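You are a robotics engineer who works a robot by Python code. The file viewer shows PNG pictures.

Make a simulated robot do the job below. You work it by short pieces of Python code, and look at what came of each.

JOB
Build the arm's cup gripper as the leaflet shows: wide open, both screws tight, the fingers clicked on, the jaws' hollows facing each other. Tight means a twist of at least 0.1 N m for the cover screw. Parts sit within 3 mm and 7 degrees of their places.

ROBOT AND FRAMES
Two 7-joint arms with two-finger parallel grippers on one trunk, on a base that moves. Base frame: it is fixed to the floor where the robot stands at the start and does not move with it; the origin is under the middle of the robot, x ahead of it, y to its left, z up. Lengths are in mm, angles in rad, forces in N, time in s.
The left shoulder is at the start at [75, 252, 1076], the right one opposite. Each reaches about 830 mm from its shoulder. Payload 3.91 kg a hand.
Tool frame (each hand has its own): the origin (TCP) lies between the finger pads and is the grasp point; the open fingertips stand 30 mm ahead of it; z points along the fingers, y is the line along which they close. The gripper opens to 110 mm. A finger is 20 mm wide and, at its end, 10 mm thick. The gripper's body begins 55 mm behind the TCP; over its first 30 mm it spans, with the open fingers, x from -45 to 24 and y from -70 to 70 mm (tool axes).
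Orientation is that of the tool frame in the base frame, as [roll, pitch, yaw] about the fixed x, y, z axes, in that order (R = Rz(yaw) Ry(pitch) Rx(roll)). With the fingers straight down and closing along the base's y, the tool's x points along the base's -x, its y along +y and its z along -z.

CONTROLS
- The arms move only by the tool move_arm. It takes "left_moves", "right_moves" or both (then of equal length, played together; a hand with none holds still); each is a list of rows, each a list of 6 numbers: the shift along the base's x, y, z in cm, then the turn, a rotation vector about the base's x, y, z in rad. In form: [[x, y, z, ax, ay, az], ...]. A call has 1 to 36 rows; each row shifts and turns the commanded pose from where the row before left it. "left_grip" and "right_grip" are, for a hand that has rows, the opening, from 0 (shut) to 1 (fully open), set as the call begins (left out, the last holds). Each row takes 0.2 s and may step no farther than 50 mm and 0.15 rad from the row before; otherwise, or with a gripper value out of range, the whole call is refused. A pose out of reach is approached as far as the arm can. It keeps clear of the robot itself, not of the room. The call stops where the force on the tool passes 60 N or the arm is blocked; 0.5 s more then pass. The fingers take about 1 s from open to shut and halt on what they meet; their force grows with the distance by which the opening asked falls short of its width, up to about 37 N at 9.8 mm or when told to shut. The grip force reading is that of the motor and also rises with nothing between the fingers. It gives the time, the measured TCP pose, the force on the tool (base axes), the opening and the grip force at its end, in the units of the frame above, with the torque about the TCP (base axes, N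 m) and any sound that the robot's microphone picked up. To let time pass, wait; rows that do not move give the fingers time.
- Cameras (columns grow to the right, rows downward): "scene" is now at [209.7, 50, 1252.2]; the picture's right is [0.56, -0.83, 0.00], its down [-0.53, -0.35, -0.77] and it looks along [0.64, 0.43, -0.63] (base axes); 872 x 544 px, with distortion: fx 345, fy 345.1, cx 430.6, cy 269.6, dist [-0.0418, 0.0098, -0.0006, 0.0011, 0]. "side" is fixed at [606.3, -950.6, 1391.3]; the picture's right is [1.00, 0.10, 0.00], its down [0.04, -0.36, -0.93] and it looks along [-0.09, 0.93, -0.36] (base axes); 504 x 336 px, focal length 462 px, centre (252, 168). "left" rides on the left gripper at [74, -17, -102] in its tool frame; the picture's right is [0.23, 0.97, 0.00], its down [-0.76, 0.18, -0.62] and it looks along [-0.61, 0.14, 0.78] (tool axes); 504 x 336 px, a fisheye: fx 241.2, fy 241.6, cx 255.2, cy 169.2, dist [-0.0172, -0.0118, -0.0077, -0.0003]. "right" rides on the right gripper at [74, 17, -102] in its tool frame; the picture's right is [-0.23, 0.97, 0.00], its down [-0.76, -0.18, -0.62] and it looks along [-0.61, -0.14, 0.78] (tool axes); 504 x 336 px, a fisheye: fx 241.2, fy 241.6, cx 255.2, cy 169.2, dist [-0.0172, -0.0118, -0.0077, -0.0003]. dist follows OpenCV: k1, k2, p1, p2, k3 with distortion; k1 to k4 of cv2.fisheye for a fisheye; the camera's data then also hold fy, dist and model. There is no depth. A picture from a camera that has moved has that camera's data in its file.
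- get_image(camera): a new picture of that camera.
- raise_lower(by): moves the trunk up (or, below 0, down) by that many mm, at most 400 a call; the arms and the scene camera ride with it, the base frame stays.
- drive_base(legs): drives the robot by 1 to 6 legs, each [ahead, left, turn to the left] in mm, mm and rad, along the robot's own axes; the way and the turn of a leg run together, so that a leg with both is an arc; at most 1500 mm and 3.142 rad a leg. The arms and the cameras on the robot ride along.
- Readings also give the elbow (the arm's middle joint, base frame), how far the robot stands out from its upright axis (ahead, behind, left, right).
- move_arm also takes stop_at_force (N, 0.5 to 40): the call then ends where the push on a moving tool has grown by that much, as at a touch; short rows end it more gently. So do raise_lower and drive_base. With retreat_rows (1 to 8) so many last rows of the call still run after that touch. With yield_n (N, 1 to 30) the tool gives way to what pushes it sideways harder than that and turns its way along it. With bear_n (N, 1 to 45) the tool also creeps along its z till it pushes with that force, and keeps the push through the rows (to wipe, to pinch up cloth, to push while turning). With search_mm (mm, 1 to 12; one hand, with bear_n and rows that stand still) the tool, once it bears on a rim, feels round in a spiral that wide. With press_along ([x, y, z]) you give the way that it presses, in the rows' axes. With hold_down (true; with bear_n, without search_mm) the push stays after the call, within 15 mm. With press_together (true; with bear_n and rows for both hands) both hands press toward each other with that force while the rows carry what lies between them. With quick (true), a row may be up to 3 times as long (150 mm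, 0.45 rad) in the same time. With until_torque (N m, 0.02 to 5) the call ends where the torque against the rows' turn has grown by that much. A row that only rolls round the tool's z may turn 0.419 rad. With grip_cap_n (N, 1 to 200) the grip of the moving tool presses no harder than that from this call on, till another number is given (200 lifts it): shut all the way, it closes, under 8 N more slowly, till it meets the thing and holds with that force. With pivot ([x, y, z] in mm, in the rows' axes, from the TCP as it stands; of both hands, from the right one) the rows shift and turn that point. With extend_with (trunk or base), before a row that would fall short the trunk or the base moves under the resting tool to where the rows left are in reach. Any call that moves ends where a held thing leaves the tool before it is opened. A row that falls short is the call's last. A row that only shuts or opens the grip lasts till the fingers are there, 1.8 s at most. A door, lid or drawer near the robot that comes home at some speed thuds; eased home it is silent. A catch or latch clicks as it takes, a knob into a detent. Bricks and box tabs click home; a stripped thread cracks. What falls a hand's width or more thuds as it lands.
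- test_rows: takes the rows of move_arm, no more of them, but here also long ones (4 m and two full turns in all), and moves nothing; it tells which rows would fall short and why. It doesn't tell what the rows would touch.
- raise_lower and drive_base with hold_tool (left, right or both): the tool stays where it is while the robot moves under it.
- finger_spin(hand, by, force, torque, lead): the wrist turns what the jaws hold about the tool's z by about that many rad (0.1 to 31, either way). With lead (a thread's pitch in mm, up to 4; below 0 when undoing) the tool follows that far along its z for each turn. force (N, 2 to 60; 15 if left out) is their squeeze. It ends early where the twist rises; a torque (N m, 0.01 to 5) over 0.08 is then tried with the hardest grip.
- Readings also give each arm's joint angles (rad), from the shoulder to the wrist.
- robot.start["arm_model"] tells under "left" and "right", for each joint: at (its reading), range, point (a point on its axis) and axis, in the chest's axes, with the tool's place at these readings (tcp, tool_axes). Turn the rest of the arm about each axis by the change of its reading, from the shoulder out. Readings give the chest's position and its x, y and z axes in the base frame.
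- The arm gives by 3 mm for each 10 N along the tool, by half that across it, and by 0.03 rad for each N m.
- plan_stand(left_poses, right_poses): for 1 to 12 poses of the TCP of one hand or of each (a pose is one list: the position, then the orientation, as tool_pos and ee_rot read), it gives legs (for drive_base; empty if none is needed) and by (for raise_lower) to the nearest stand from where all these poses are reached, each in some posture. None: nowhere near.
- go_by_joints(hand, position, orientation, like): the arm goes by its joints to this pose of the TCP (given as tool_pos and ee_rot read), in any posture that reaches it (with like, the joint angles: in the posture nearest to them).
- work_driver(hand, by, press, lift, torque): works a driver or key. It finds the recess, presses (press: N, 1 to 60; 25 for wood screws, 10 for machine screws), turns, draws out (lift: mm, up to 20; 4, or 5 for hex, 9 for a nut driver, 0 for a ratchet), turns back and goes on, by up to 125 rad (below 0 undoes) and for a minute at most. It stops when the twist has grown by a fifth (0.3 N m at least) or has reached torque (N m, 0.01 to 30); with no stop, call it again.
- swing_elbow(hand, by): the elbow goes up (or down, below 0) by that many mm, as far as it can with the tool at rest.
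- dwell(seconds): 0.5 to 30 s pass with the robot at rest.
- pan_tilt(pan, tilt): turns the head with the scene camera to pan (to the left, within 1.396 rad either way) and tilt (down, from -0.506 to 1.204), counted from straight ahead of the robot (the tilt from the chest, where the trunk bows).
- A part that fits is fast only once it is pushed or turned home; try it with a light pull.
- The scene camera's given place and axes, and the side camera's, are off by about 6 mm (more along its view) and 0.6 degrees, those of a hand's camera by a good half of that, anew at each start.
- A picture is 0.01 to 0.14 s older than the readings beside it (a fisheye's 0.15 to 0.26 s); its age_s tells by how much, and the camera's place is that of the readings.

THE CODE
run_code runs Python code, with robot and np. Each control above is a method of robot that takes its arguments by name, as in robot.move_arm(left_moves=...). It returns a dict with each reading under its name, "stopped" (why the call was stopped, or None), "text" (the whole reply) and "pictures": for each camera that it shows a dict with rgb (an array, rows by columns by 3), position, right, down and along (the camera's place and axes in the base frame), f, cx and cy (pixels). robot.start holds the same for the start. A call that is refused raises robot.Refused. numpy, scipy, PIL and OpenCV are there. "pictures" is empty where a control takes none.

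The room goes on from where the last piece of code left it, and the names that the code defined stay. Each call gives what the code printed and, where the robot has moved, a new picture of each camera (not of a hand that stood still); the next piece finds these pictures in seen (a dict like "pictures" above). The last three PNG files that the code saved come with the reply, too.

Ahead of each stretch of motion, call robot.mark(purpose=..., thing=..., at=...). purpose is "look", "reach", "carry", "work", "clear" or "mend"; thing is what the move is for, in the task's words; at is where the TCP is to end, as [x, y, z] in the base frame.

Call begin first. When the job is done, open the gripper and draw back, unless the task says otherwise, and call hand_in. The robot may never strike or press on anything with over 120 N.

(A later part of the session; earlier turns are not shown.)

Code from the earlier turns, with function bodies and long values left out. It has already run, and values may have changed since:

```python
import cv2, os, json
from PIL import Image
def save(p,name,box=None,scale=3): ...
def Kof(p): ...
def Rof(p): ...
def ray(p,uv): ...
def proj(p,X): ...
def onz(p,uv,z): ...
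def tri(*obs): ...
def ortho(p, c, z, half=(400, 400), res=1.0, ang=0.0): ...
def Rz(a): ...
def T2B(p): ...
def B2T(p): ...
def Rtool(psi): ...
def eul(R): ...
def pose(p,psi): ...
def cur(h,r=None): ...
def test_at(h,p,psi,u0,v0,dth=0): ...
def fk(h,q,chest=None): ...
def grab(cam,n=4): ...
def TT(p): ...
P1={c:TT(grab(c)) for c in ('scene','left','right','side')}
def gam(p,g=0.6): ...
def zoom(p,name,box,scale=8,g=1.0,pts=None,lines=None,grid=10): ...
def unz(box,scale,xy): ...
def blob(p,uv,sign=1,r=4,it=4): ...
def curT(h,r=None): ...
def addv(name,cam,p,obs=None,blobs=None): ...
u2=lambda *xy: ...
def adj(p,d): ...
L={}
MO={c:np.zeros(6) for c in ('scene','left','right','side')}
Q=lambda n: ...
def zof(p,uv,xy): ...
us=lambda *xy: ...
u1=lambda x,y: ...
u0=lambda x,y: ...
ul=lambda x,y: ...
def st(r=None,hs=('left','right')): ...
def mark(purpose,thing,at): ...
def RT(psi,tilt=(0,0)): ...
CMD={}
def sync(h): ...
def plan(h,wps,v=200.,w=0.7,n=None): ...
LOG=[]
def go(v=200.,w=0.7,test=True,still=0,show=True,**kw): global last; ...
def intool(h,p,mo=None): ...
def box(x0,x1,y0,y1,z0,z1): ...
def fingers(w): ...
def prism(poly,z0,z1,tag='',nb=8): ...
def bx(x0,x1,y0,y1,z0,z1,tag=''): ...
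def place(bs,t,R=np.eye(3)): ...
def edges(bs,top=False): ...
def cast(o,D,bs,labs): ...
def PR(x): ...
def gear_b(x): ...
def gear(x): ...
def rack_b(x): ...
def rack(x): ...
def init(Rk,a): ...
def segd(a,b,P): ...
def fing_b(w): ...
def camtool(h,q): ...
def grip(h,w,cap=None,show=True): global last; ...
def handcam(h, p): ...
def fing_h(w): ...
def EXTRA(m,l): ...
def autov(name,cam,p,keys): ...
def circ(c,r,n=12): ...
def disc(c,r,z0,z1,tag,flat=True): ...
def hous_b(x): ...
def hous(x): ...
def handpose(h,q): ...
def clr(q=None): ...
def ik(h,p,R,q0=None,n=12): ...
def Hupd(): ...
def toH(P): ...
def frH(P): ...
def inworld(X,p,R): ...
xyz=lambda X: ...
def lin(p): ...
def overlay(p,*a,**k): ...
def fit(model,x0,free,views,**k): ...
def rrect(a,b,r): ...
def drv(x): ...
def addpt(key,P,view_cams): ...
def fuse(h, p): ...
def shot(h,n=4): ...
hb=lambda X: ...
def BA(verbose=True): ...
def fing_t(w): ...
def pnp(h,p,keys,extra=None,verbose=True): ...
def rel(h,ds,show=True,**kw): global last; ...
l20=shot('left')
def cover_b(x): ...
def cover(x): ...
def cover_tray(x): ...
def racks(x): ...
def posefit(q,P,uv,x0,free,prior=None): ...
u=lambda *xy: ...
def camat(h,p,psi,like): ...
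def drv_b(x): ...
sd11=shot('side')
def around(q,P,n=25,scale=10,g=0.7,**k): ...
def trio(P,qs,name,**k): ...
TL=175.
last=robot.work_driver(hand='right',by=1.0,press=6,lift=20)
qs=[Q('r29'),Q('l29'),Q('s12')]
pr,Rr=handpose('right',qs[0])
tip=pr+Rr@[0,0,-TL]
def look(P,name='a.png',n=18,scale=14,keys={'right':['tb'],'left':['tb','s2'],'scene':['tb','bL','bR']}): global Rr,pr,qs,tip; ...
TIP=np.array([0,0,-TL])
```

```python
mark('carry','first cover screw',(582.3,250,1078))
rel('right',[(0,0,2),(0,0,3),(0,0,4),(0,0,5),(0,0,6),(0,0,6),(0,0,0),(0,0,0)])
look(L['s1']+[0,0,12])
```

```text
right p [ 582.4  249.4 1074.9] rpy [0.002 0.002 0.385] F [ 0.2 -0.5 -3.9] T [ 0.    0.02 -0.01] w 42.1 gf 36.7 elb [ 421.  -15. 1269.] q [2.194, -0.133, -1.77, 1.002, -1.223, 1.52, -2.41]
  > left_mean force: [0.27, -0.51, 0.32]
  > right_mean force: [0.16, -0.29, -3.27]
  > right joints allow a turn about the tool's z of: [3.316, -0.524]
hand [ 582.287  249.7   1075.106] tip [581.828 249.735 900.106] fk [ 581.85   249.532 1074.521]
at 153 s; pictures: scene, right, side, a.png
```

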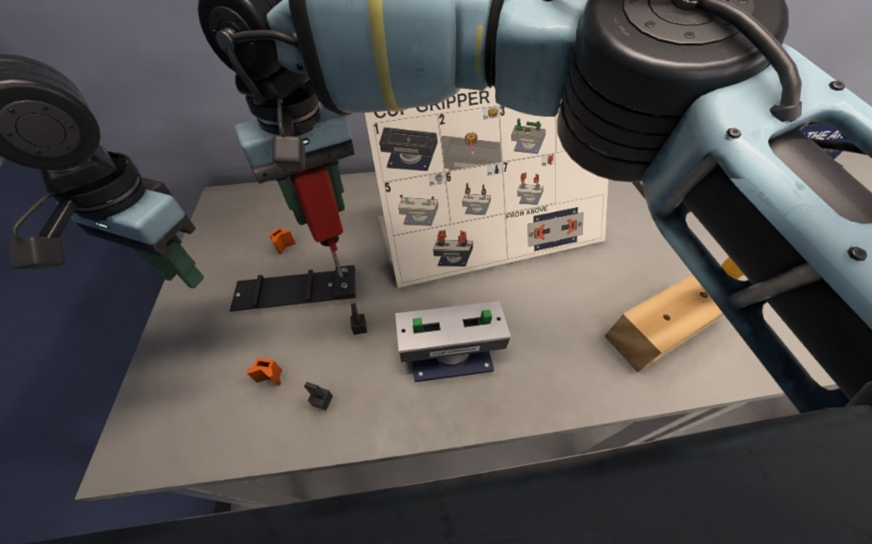

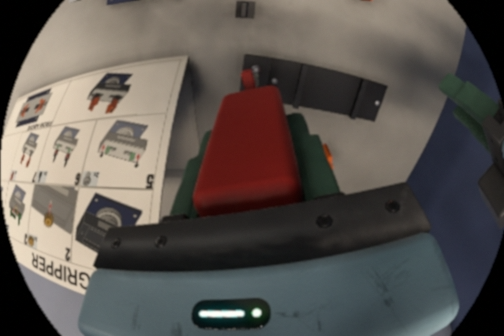

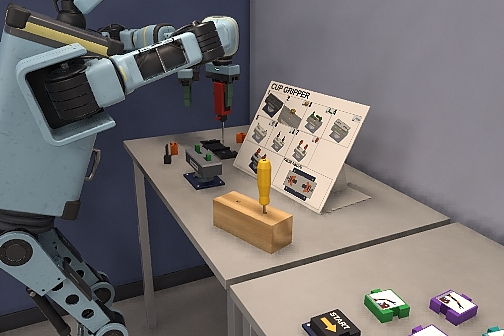

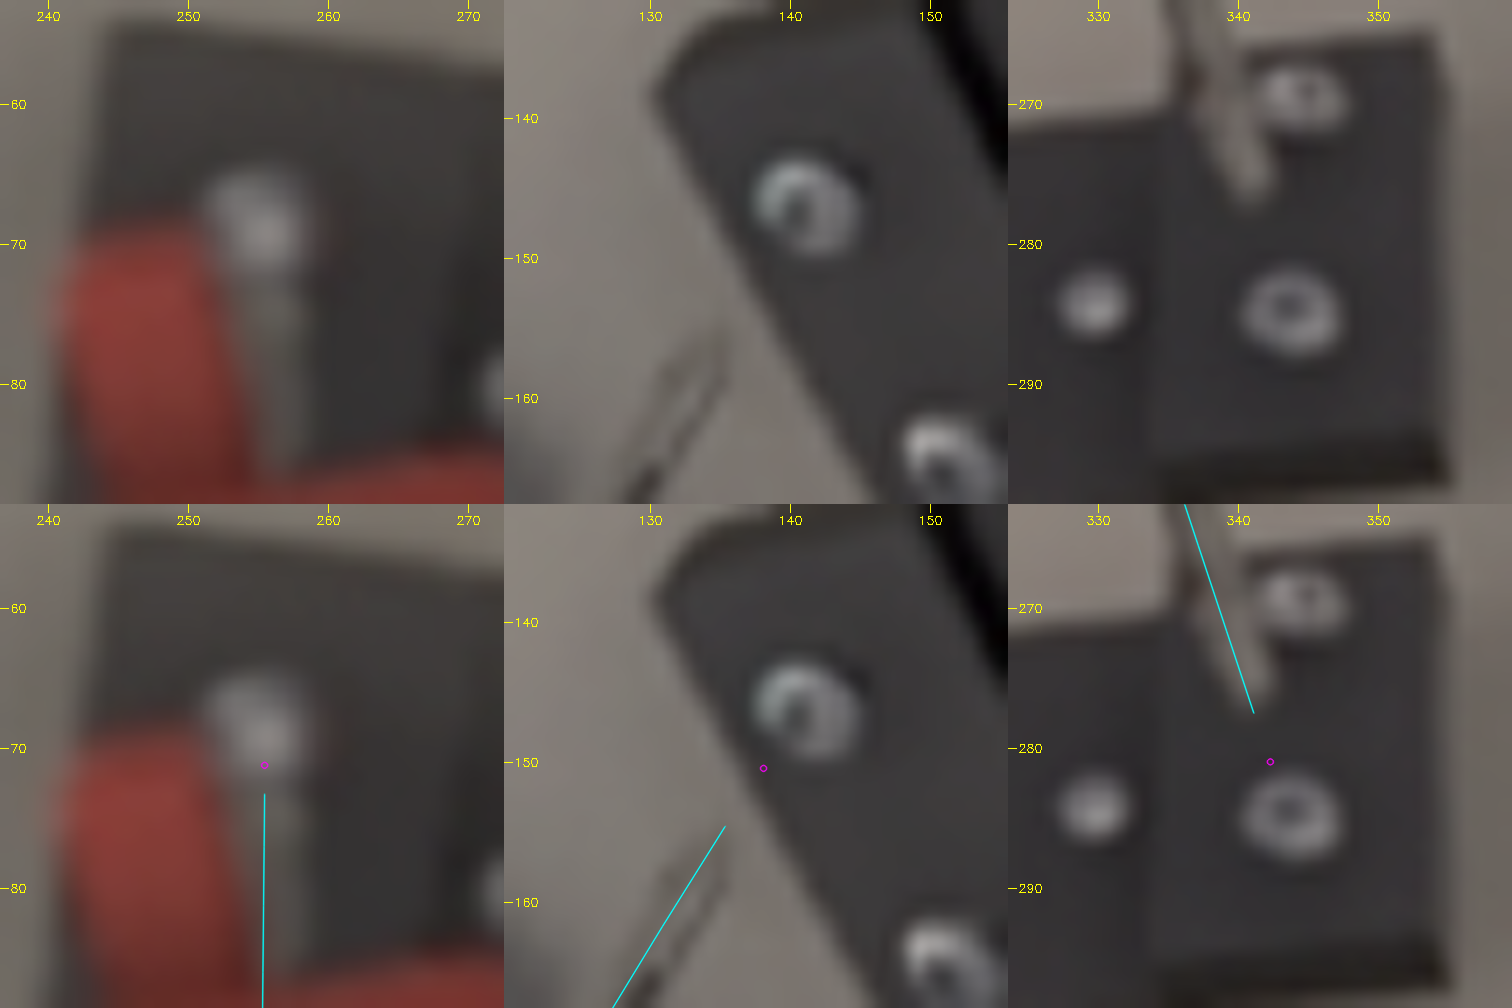

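```python
mark('mend','first cover screw',(582.2,249.8,1051))
fkz=lambda h='right':B2T(fk(h,last[h+'_joint angles'])[0]).round(2)
rel('right',[(0,0,-5),(0,0,-8),(0,0,-6),(0,0,-2)],show=False)
rel('right',[(0,0,0)]*5,bear_n=5); print(fkz())
rel('right',[(0,0,0,0,0,-0.11)]*8+[(0,0,0)]*2,bear_n=5); print(fkz())
look(L['s1'],keys={'right':['bL'],'left':['tb','s2'],'scene':['tb','bL','bR']})
```

```text
right p [ 582.5  249.4 1051. ] rpy [0.002 0.    0.385] F [-0.4  0.1  2. ] T [-0.04  0.01 -0.01] w 42.1 gf 36.1 elb [ 427.  -14. 1258.] q [2.155, -0.129, -1.787, 1.019, -1.25, 1.482, -2.398]
  > left_mean force: [0.04, -0.13, 0.01]
  > right_mean force: [-0.19, 0.1, 0.24]
  > right joints allow a turn about the tool's z of: [3.665, -0.524]
[ 582.34  249.57 1050.1 ]
right p [ 581.1  250.1 1050.8] rpy [-0.001 -0.003 -0.494] F [ 0.7 -0.2  2.3] T [ 0.02 -0.08  0.03] w 42.1 gf 36.3 elb [ 423.  -15. 1266.] q [2.185, -0.134, -1.836, 1.028, -1.203, 1.454, -1.522]
  > left_mean force: [-0.12, -0.12, -0.46]
  > right_mean force: [-0.03, 0.04, 1.51]
  > right joints allow a turn about the tool's z of: [2.967, -1.396]
[ 581.51  249.12 1050.48]
hand [ 597.909  236.526 1058.59 ] tip [599.547 235.864 883.599] fk [ 581.513  249.117 1050.479]
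at 158 s; pictures: scene, right, side, a.png
```

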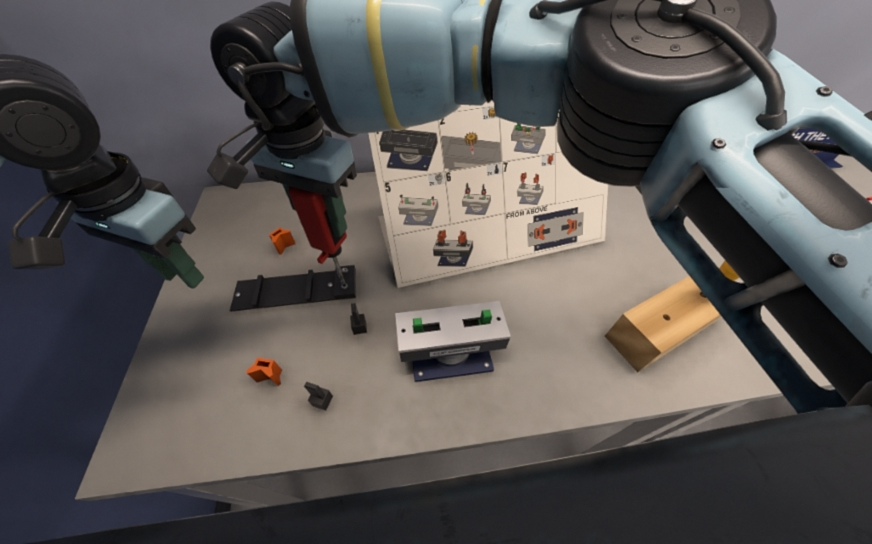

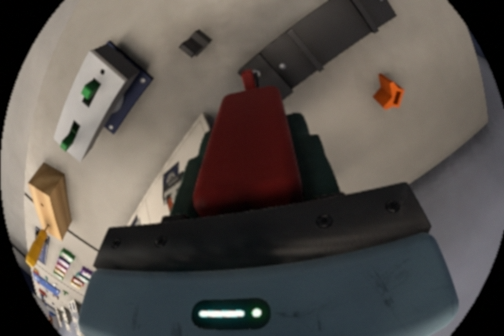

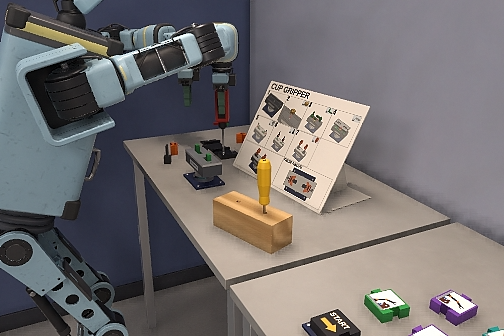

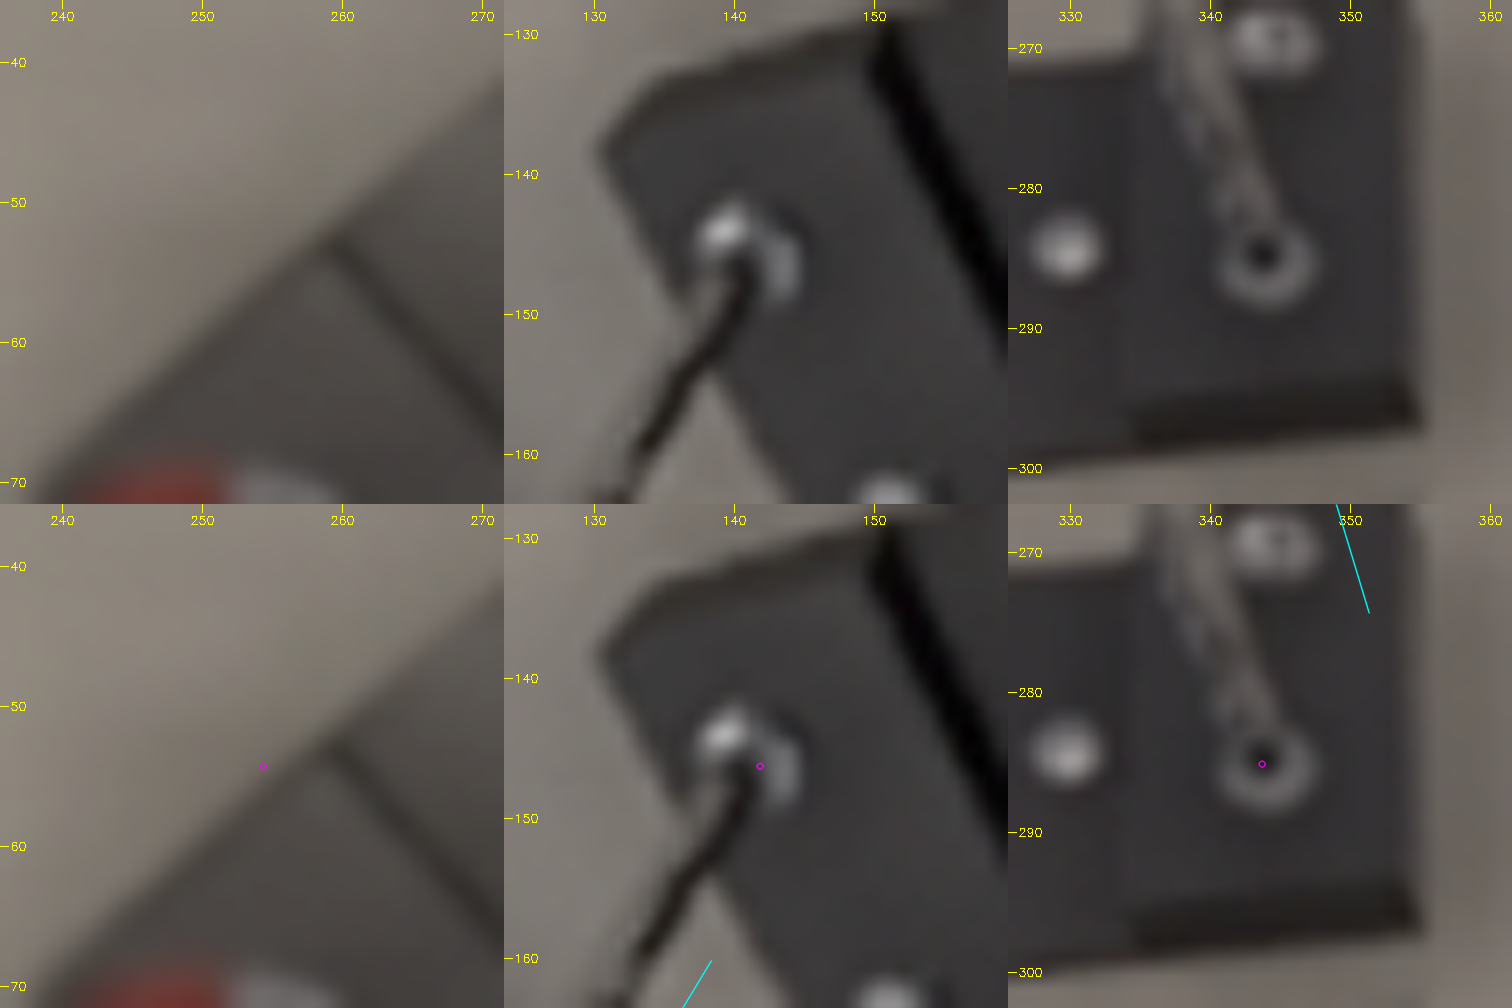

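```python
rel('right',[(0,0,0)]*4,bear_n=13); print(fkz())
rel('right',[(0,0,2),(0,0,2),(0,0,2),(0,0,3),(0,0,4),(0,0,6),(0,0,6),(0,0,4),(0,0,0),(0,0,0)])
look(L['s1']+[0,0,10])
```

```text
right p [ 580.6  250.  1050.9] rpy [ 0.003 -0.008 -0.493] F [-0.5 -1.  15.1] T [-0.12  0.01  0.11] w 42.1 gf 35.9 elb [ 423.  -15. 1266.] q [2.185, -0.136, -1.836, 1.03, -1.206, 1.452, -1.522]
  > left_mean force: [0.14, 0.04, -0.22]
  > right_mean force: [0.25, -0.03, 8.74]
  > right joints allow a turn about the tool's z of: [2.967, -1.396]
[ 579.82  249.6  1052.17]
right p [ 581.3  248.6 1074.6] rpy [ 0.001 -0.004 -0.492] F [-1.   0.5 -2.6] T [ 0.01 -0.03  0.  ] w 42.1 gf 36.5 elb [ 422.  -13. 1274.] q [2.217, -0.136, -1.81, 1.012, -1.187, 1.494, -1.532]
  > left_mean force: [0.09, 0.75, -0.02]
  > right_mean force: [-0.21, 0.19, -3.06]
  > right joints allow a turn about the tool's z of: [2.793, -1.396]
hand [ 581.093  249.524 1074.234] tip [581.647 249.314 899.235] fk [ 581.177  250.878 1074.677]
at 161 s; pictures: scene, right, side, a.png
```

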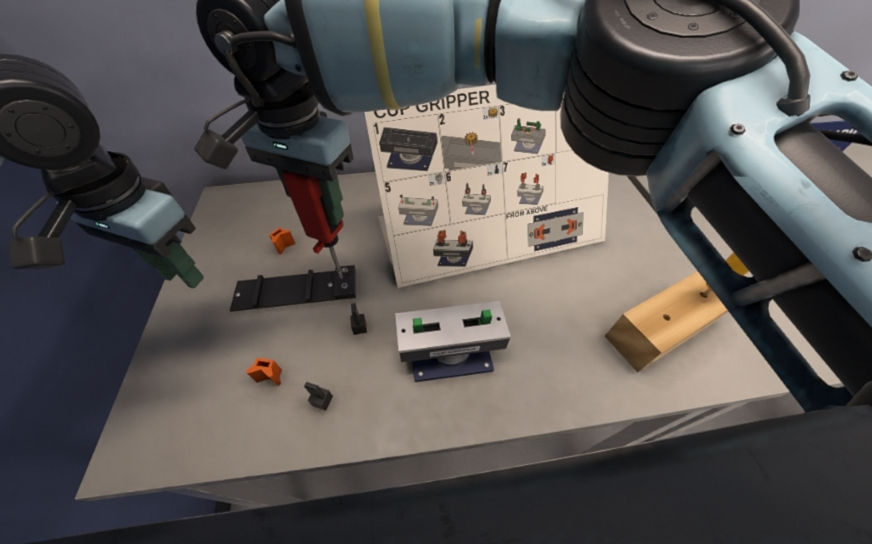

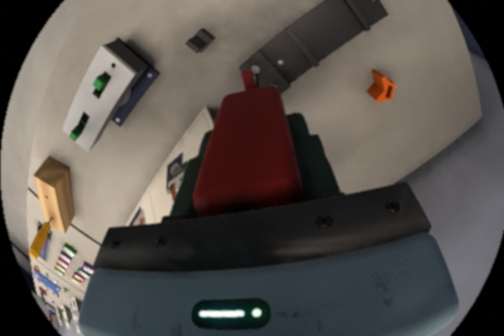

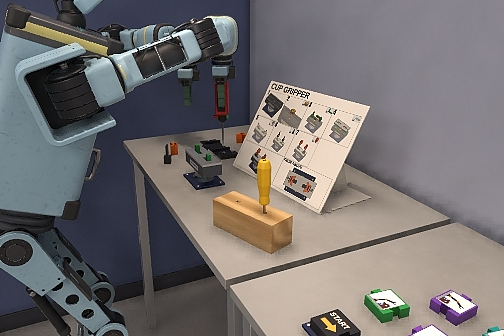

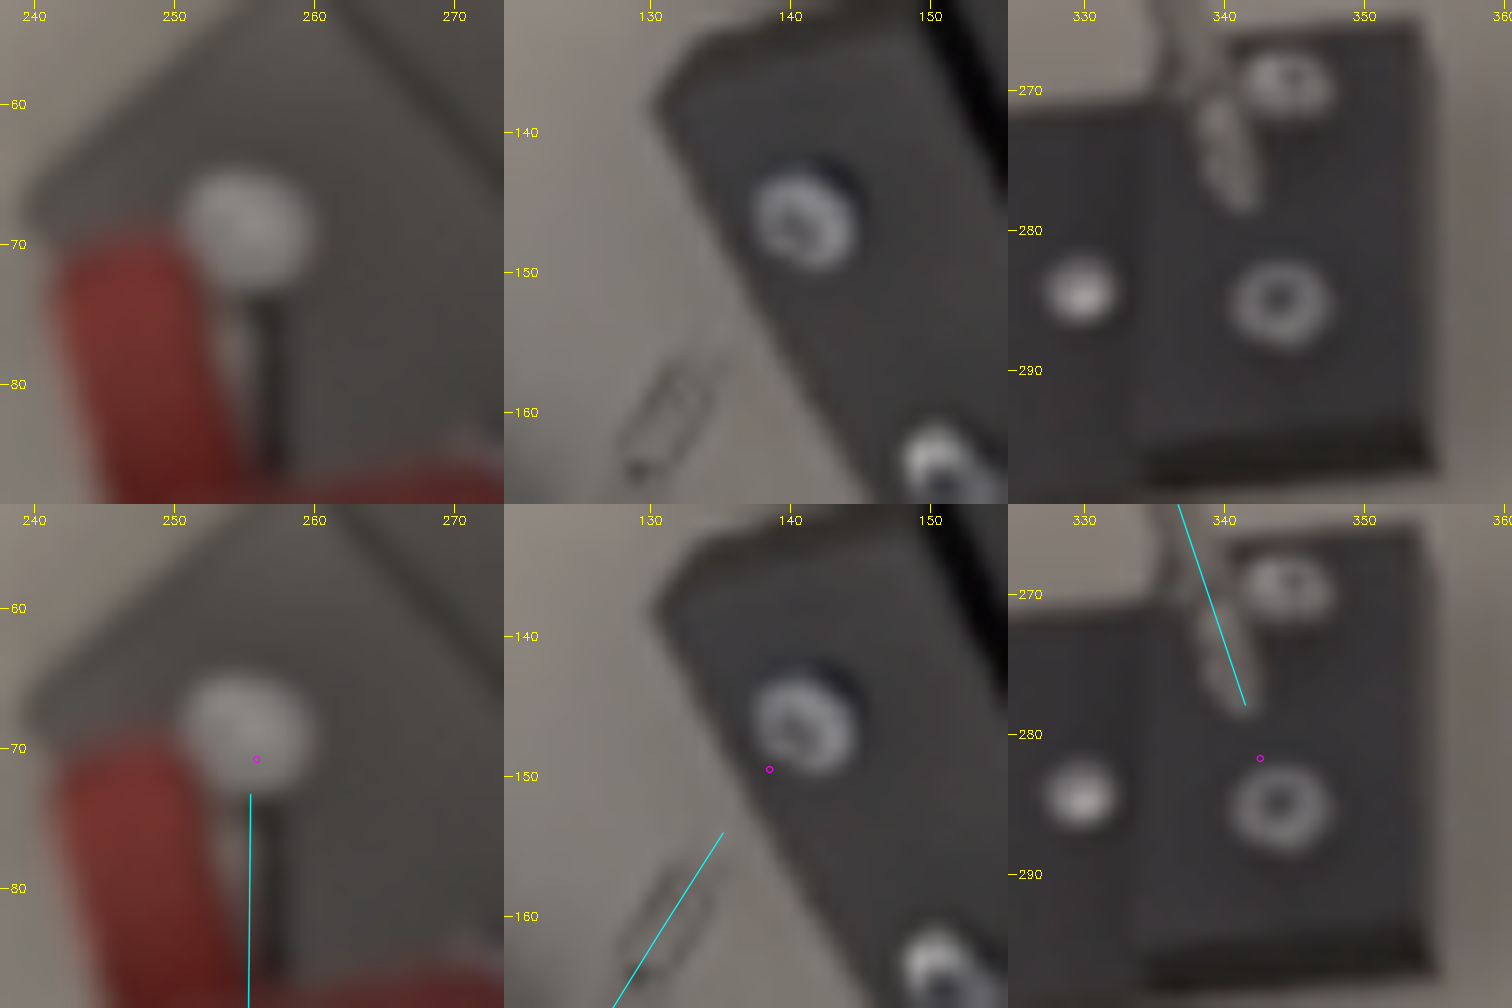

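```python
CMD['right']=(np.array([581.2,249.5,1074.4]),CMD['right'][1])
CMD['left']=(handpose('left',qs[1])[0],CMD['left'][1])
PL=0.008-np.pi/2-0.004
mark('reach','first cover screw',(581.9,247.7,905))
go(right=[((560,200,1150),-0.35),((510,20,1170),0.1),((455,-150,1150),0.385)],left=[((535,390,1030),-0.7),((572,275,985),-1.35),((581.9,247.7,928),PL)],lw=22,v=200,still=2)
l30=shot('left',8); q=pnp('left',l30,['tb']); p,R=handpose('left',q); print(p,fkz('left'))
zoom(q,'a.png',(190,50,340,180),8,0.7,pts=[L[k] for k in L]);
```

```text
left p [580.9 246.3 925.8] rpy [-0.003 -0.003 -1.565] F [-0.5  0.1  0. ] T [-0.03 -0.01 -0.02] w 22.7 gf 0.0 elb [ 418.  504. 1167.] q [1.864, 0.356, -1.702, 1.47, 1.527, -1.41, -0.461]
right p [ 455.3 -150.5 1149.5] rpy [-0.005  0.     0.385] F [ 1.   0.5 -3.2] T [0.02 0.01 0.01] w 42.1 gf 36.4 elb [ 261. -379. 1263.] q [2.4, 1.136, -1.651, 2.059, -1.232, 1.782, -2.559]
  > left_mean force: [-0.33, -0.14, -0.01]
  > right_mean force: [-0.41, -0.13, -3.24]
  > left joints allow a turn about the tool's z of: [2.443, -3.491]
  > right joints allow a turn about the tool's z of: [5.585, -0.349]
pnp [-0.5  0.1  0.1] max res 0.1
[580.033 246.402 925.447] [580.51 247.53 925.98]
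at 164 s; pictures: scene, right, left, side, a.png
```

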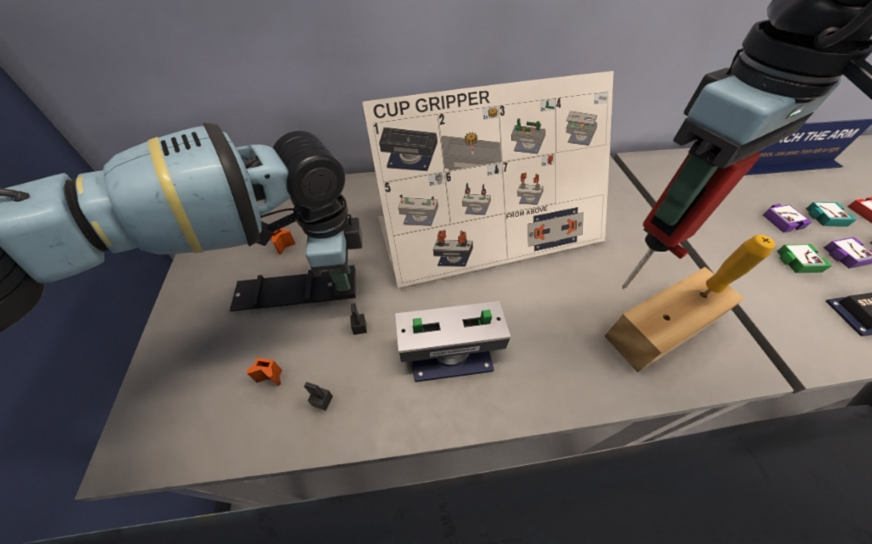

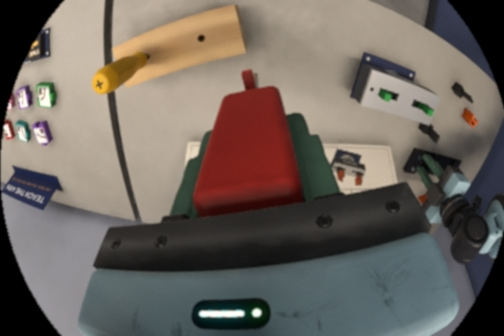

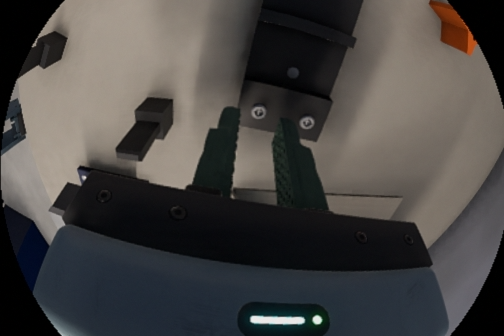

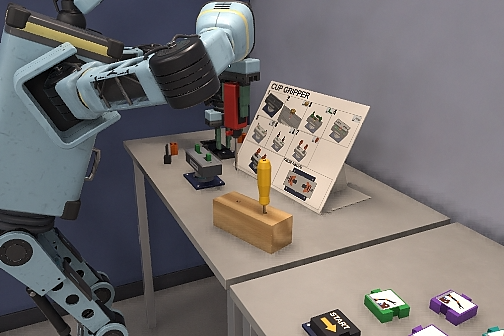

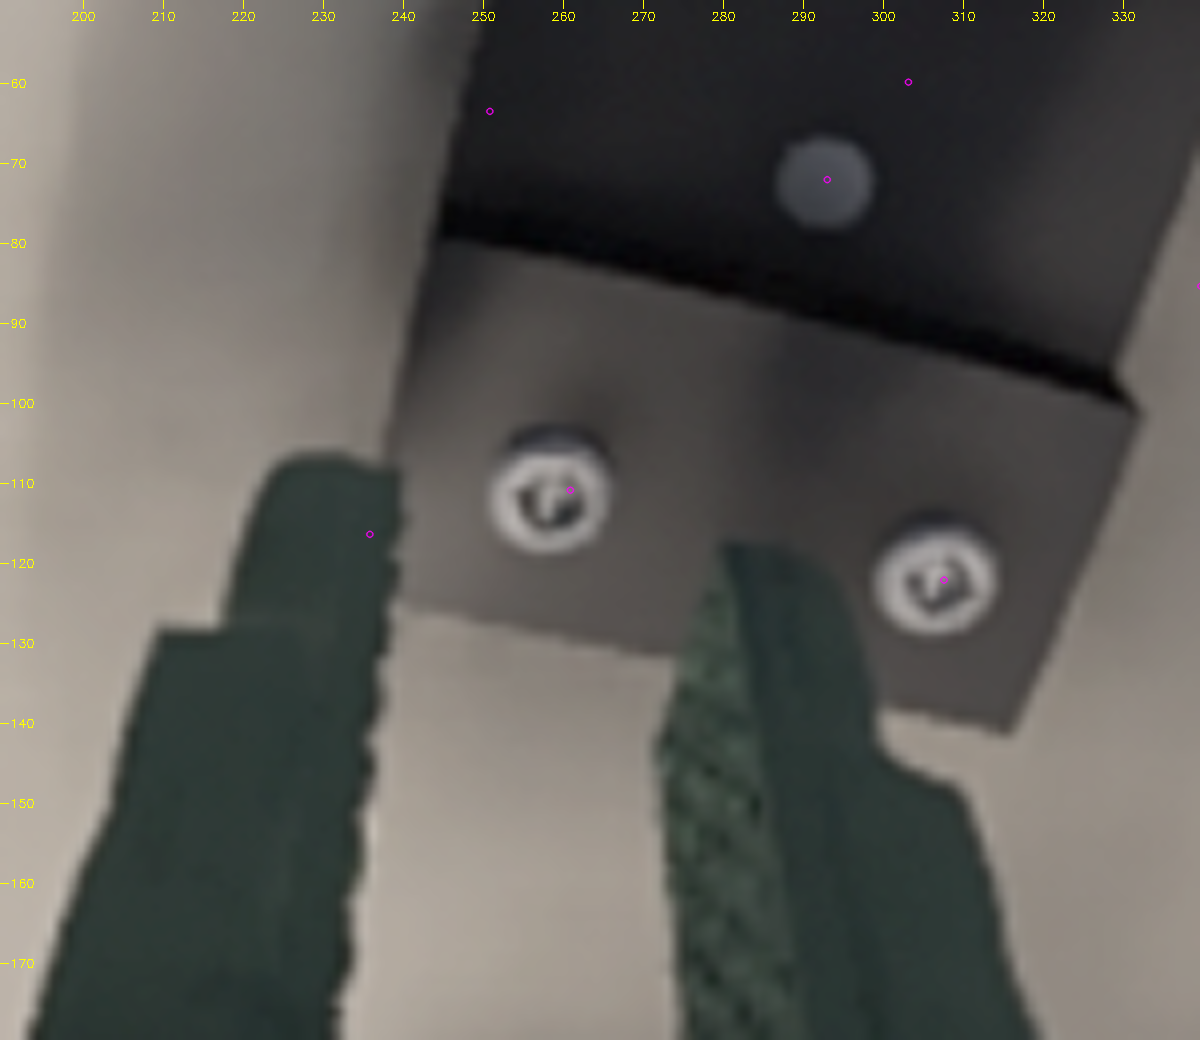

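```python
def ring(q,uv,r=8.5):
    # centre of the bright top of a screw head
    g=cv2.cvtColor(q['rgb'],cv2.COLOR_RGB2GRAY).astype(np.float32); c=np.array(uv,float)
    xs=np.arange(-r-2,r+2.01,.125); X,Y=np.meshgrid(xs,xs)
    pa=cv2.remap(g,(X+c[0]).astype(np.float32),(Y+c[1]).astype(np.float32),cv2.INTER_CUBIC)
    m=(pa>(np.percentile(pa,92)+np.percentile(pa,25))/2).astype(np.uint8)
    cs=max(cv2.findContours(m,cv2.RETR_EXTERNAL,cv2.CHAIN_APPROX_NONE)[0],key=len); e=cv2.fitEllipse(cs)
    return c+xs[0]+np.array(e[0])*.125,np.array(e[1])*.125
a,sa=ring(q,(258,112)); b,sb=ring(q,(306.5,122)); S1=onz(q,a,879.7); S2=onz(q,b,879.7); print(S1,sa,S2,sb)
CMD['left']=(p,CMD['left'][1])
go(left=[((S1[0],S1[1]-2.3,904.8),None)],v=60,still=1)
l31=shot('left',4)
grip('left',0,16)
l32=shot('left',8); q=adj(l32,MO['left']); p32=handpose('left',q)[0]; print(p32,fkz('left'))
mark('carry','first cover screw',(451,17.6,975))
rel('left',[(0,0,2),(0,0,4),(0,0,5),(0,0,5),(0,0,4)],stop_at_force=6)
l33=shot('left',8)
Image.fromarray(np.hstack([zoom(x,None,(225,105,295,175),7,0.6) for x in (l31,l32,l33)])).save('a.png')
sd=shot('side');s13=shot('scene',6);r33=shot('right',6)
trio(S1+[0,0,12],[adj(s13,MO['scene']),adj(r33,MO['right'])],'b.png')
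```

```text
[580.148 248.871 879.7  ] [12.346 14.768] [614.448 249.748 879.7  ] [12.025 14.671]
left p [581.2 247.8 905.5] rpy [-0.003 -0.003 -1.565] F [-0.3 -0.1 -0.4] T [ 0.01 -0.01  0.  ] w 22.7 gf 0.0 elb [ 419.  502. 1153.] q [1.831, 0.349, -1.714, 1.449, 1.501, -1.384, -0.468]
  > left joints allow a turn about the tool's z of: [2.443, -3.491]
left p [581.5 247.5 905.6] rpy [-0.003 -0.003 -1.565] F [-0.3 -0.3  0.7] T [ 0.01 -0.02  0.  ] w 10.1 gf 17.6 elb [ 419.  503. 1154.] q [1.831, 0.347, -1.714, 1.445, 1.501, -1.384, -0.468]
  > left_mean force: [0.06, 0.02, 0.16]
  > right_mean force: [0.02, -0.17, -3.0]
  > left joints allow a turn about the tool's z of: [2.443, -3.491]
[580.826 247.119 906.099] [582.26 248.14 906.  ]
left p [581.7 246.9 926.1] rpy [-0.003 -0.003 -1.565] F [-0.2 -0.7  0.5] T [-0.02 -0.05  0.02] w 10.1 gf 17.3 elb [ 418.  504. 1164.] q [1.857, 0.356, -1.691, 1.466, 1.52, -1.417, -0.463]
  > left joints allow a turn about the tool's z of: [2.443, -3.491]
at 168 s; pictures: scene, left, side, a.png, b.png
```

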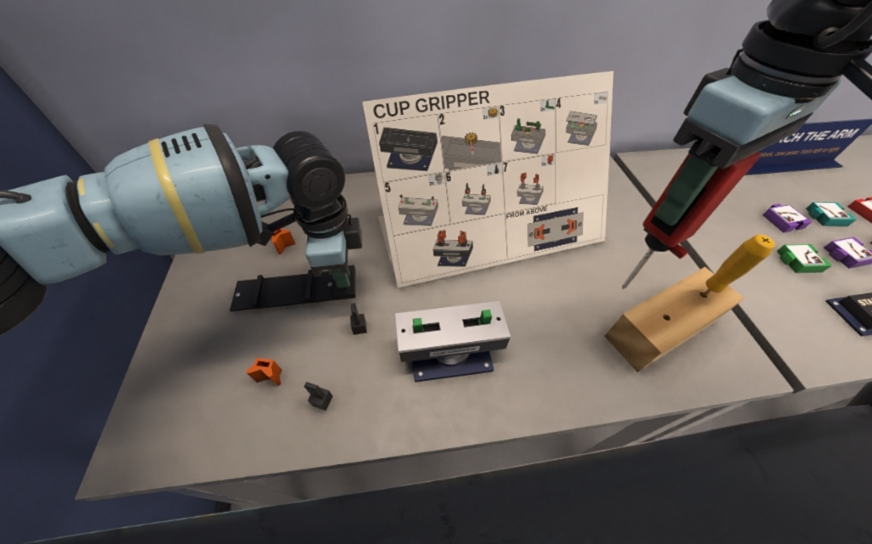

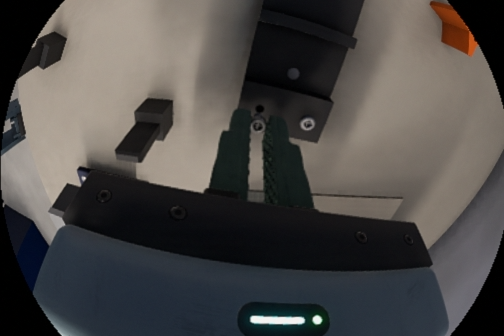

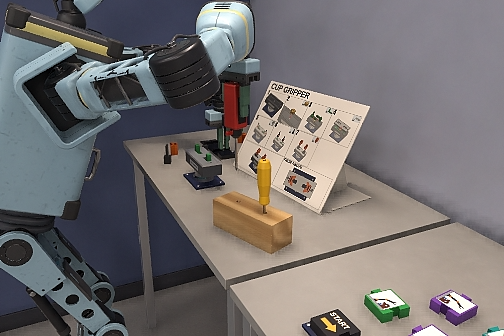

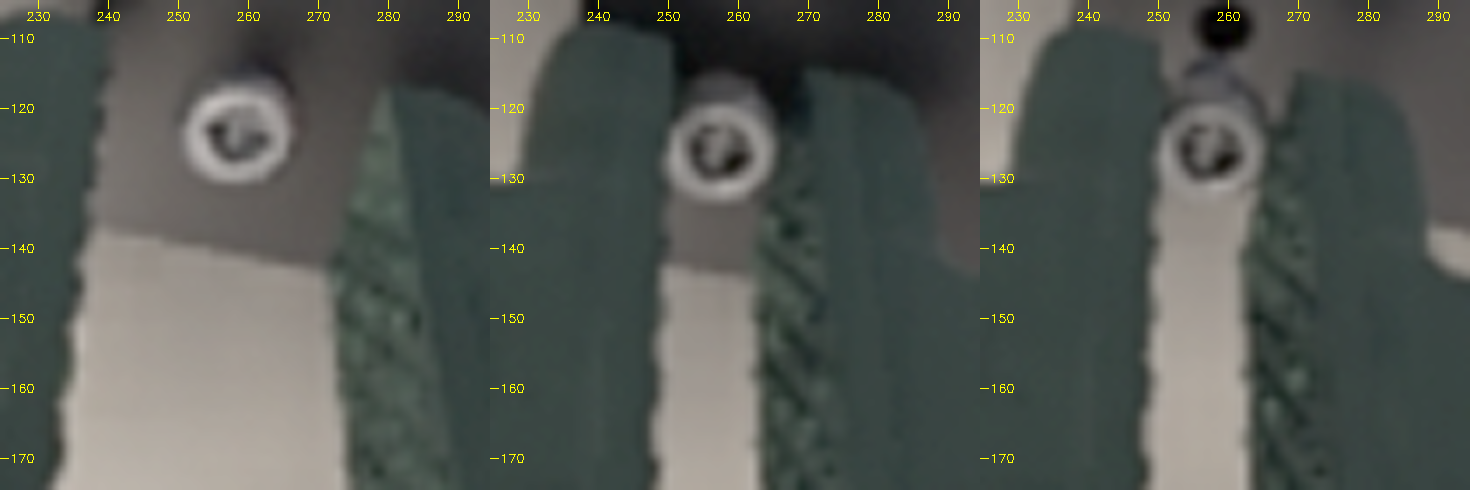

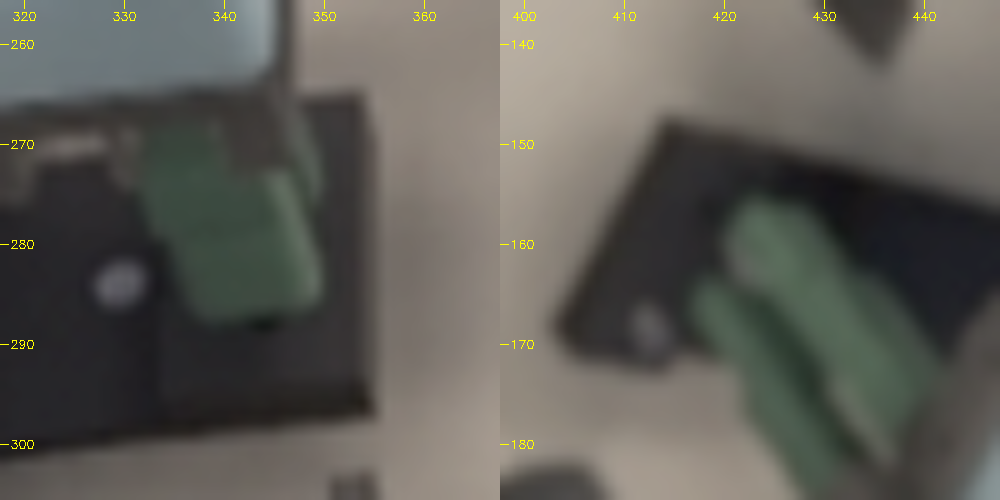

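```python
hc=handcam('left',l33)
hd,sz=ring(hc,(257,126),9); print(hd,sz)
HD=onz(hc,hd,-26.2); print('head',HD)
hole=blob(hc,(259,108),-1,6); print('hole',hole,onz(hc,hole,872.7-926.1))
print('s2',onz(hc,ring(hc,(307,123))[0],879.7-926.1),onz(handcam('left',l32),ring(handcam('left',l32),(312,136),9.5)[0],879.7-905.8))
def rod(r,z0,z1,tag): return disc((0,0),r,z0,z1,tag,flat=False)
def screw(x): return place([rod(x['rh'],-x['hh'],0,'h'),rod(2.5,-x['hh']-x['sl'],-1,'s'),disc((0,0),2.8,-1,0.02,'rec')],xyz(x),PR(x))
for sl in (12,14,16):
    X=fit(screw,dict(x=HD[0],y=HD[1],z=-26.2,a=0,rx=0,ry=0,rh=5,hh=3.7,sl=sl),['x','y','rx','ry'],[(hc,.6,fing_t(11))],step={'rx':.02,'ry':.02},band=2,name='a.png',scale=20)
    print(sl,'tip',xyz(X)+PR(X)@[0,0,-3.7-sl],'at hole top',xyz(X)+PR(X)@[0,0,-7])
Image.fromarray(zoom(shot('side',10),None,(210,135,240,162),20,0.6)).save('b.png')
```

```text
[257.057 129.145] [15.137 19.362]
head [ -0.488   0.202 -26.2  ]
hole [259.317 108.375] [ -2.28    1.471 -53.4  ]
s2 [ -2.028  35.647 -46.4  ] [ -2.957  34.493 -26.1  ]
rms 6.7 it 4  x=-0.22(0.15) y=0.32(0.20) rx=-0.066(0.078) ry=-0.006(0.058)
12 tip [ -0.124  -0.715 -41.865] at hole top [ -0.176  -0.14  -33.185]
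rms 6.6 it 5  x=-0.21(0.15) y=0.10(0.19) rx=-0.041(0.063) ry=-0.085(0.061)
14 tip [  1.285  -0.618 -43.822] at hole top [  0.381  -0.183 -33.169]
rms 6.6 it 8  x=-0.18(0.16) y=0.26(0.22) rx=-0.118(0.069) ry=-0.037(0.064)
16 tip [  0.549  -2.057 -45.75 ] at hole top [  0.079  -0.565 -33.147]
at 168 s; pictures: a.png, b.png
```

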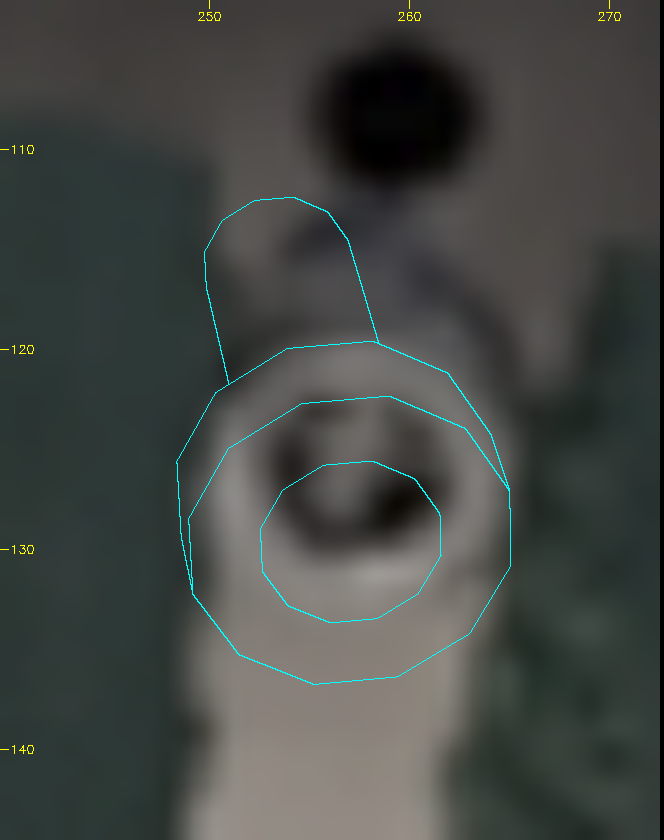

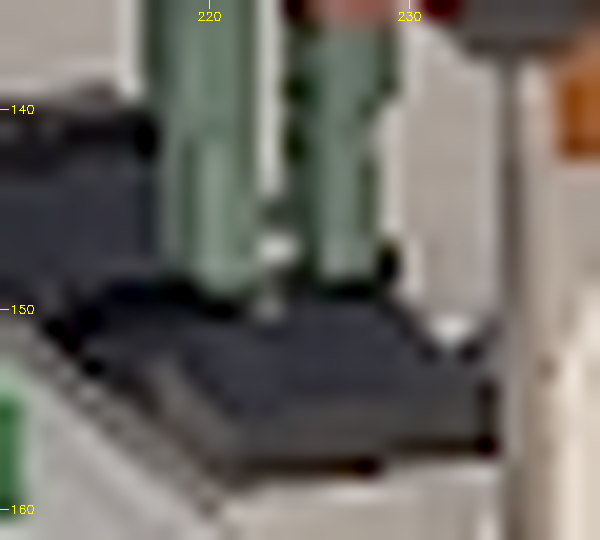

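```python
HD=onz(hc,(257.1,126.0),-26.2); print(HD)
CMD['left']=(np.array([581.2,247.2,926.]),CMD['left'][1])
t=L['hR']-Rz(PL)@[HD[0],HD[1],0]
go(left=[((572,238,985),None),((480,90,1035),None),((t[0]+2,t[1]+3,1020),None),((t[0],t[1],993),None)],v=200,still=2)
l34=shot('left',8); q=adj(l34,MO['left']); p,R=handpose('left',q); print(p,fkz('left'))
zoom(q,'a.png',(190,0,340,150),7,0.7,pts=[L['hR']+[0,0,5.3],L['hL']+[0,0,5.3],L['bR'],L['plR']]);
sd=shot('side',8);s14=shot('scene',6);r34=shot('right',8)
trio(L['hR']+[0,0,18],[adj(s14,MO['scene']),adj(r34,MO['right']),sd],'b.png',n=18,scale=14,pts=[p+R@HD,p+R@(HD-[0,0,15.7]),L['hR']+[0,0,5.3]])
```

```text
[ -2.586  -0.264 -26.2  ]
left p [449.3  17.5 995.2] rpy [-0.003 -0.001 -1.565] F [ 0.  -0.7  0. ] T [ 0.03  0.02 -0.04] w 10.1 gf 17.3 elb [ 420.  326. 1204.] q [1.972, -0.188, -1.639, 1.407, 1.627, -1.503, 0.01]
  > left_mean force: [-0.1, 0.08, -0.65]
  > right_mean force: [0.41, 0.15, -3.3]
  > left joints allow a turn about the tool's z of: [2.967, -2.967]
[449.104  17.973 994.615] [448.94  18.95 993.85]
at 170 s; pictures: scene, left, side, a.png, b.png
```

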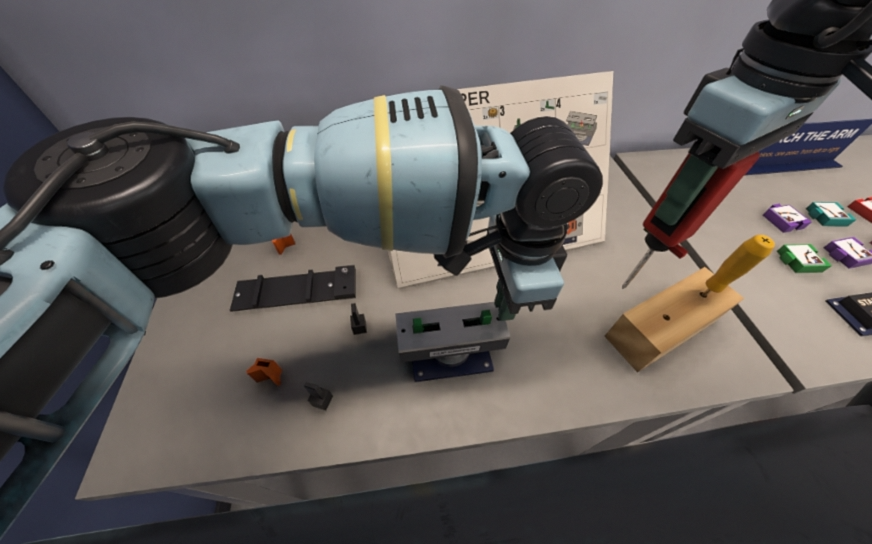

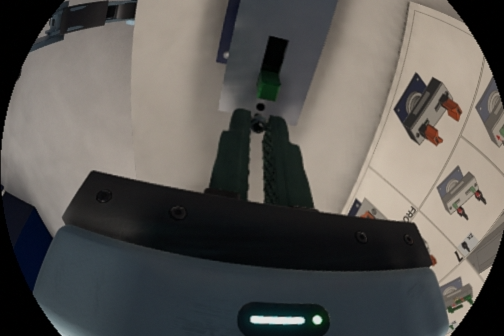

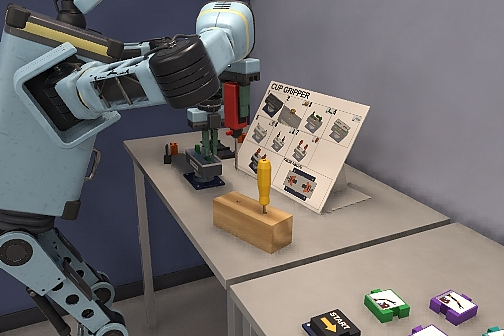

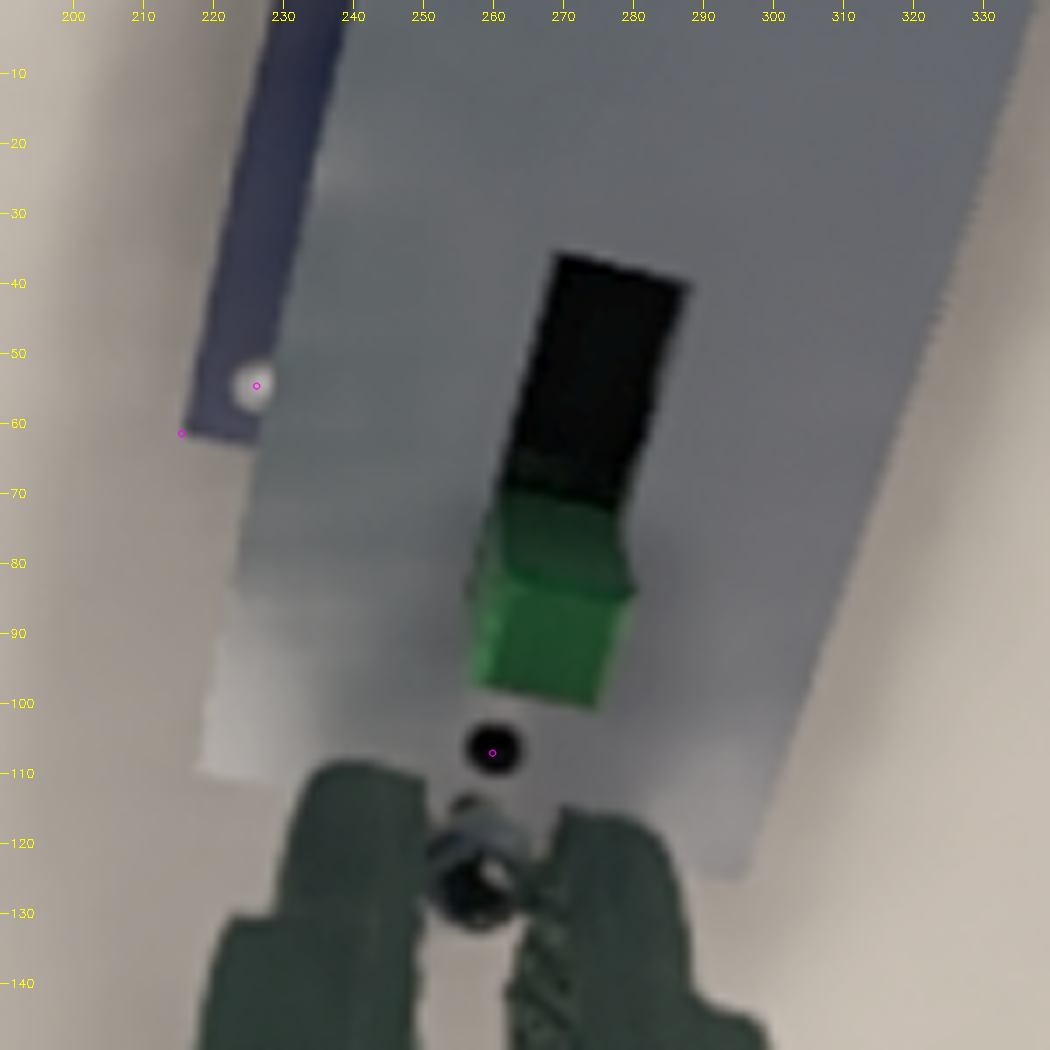

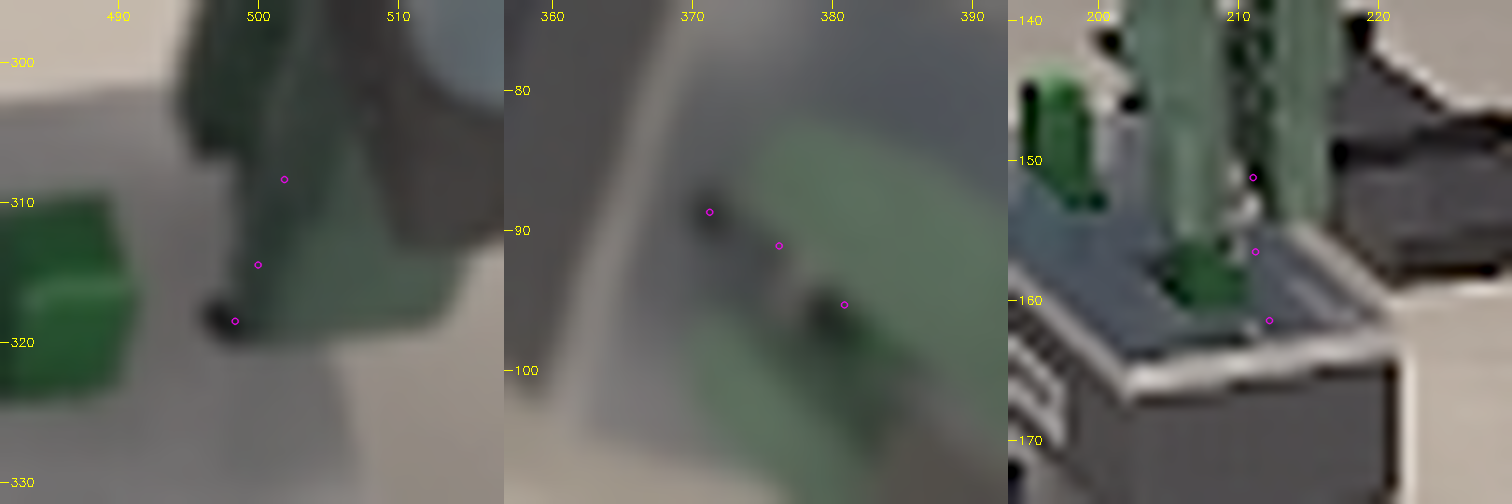

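```python
hc=handcam('left',l34); ho=onz(hc,blob(hc,(260,106.4),-1,5.5),937.8-p[2]); ST=onz(hc,(257.9,115.5),-41.5); print(ho,ST,HD)
STm=np.array([(ST[0]+HD[0])/2,ST[1],-41.5]); d=R@(ho-STm); print(d,p+R@ho)
assert np.abs(d[:2]).max()<3.5
CMD['left']=(p,CMD['left'][1])
go(left=[((p[0]+d[0],p[1]+d[1],p[2]-9),None),((p[0]+d[0],p[1]+d[1],969),None)],v=12,stop_at_force=2.5)
l35=shot('left',8); q=adj(l35,MO['left']); p,R=handpose('left',q); print(p,fkz('left'))
zoom(q,'a.png',(220,80,300,150),12,0.6,pts=[L['hR']+[0,0,5.3]]);
```

```text
[ -2.31    2.132 -56.815] [ -2.265   0.393 -41.5  ] [ -2.586  -0.264 -26.2  ]
[  1.697  -0.121 -15.32 ] [451.061  20.236 937.792]
STOPPED: stopped in row 9 (left hand): the force on the tool changed by as much as was asked; the commanded pose now lies on the row's line, as far along as the tool got
left p [452.5  17.6 978.7] rpy [-0.003 -0.003 -1.565] F [0.4 0.1 1.6] T [-0.02  0.01  0.01] w 10.1 gf 17.4 elb [ 419.  323. 1196.] q [1.944, -0.194, -1.656, 1.386, 1.604, -1.485, -0.003]
  > left joints allow a turn about the tool's z of: [2.967, -2.967]
  > stopped in row 9 (left hand): the force on the tool changed by as much as was asked; the commanded pose now lies on the row's line, as far along as the tool got
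[452.304  17.746 979.167] [452.77  17.57 978.79]
at 172 s; pictures: scene, left, side, a.png
```

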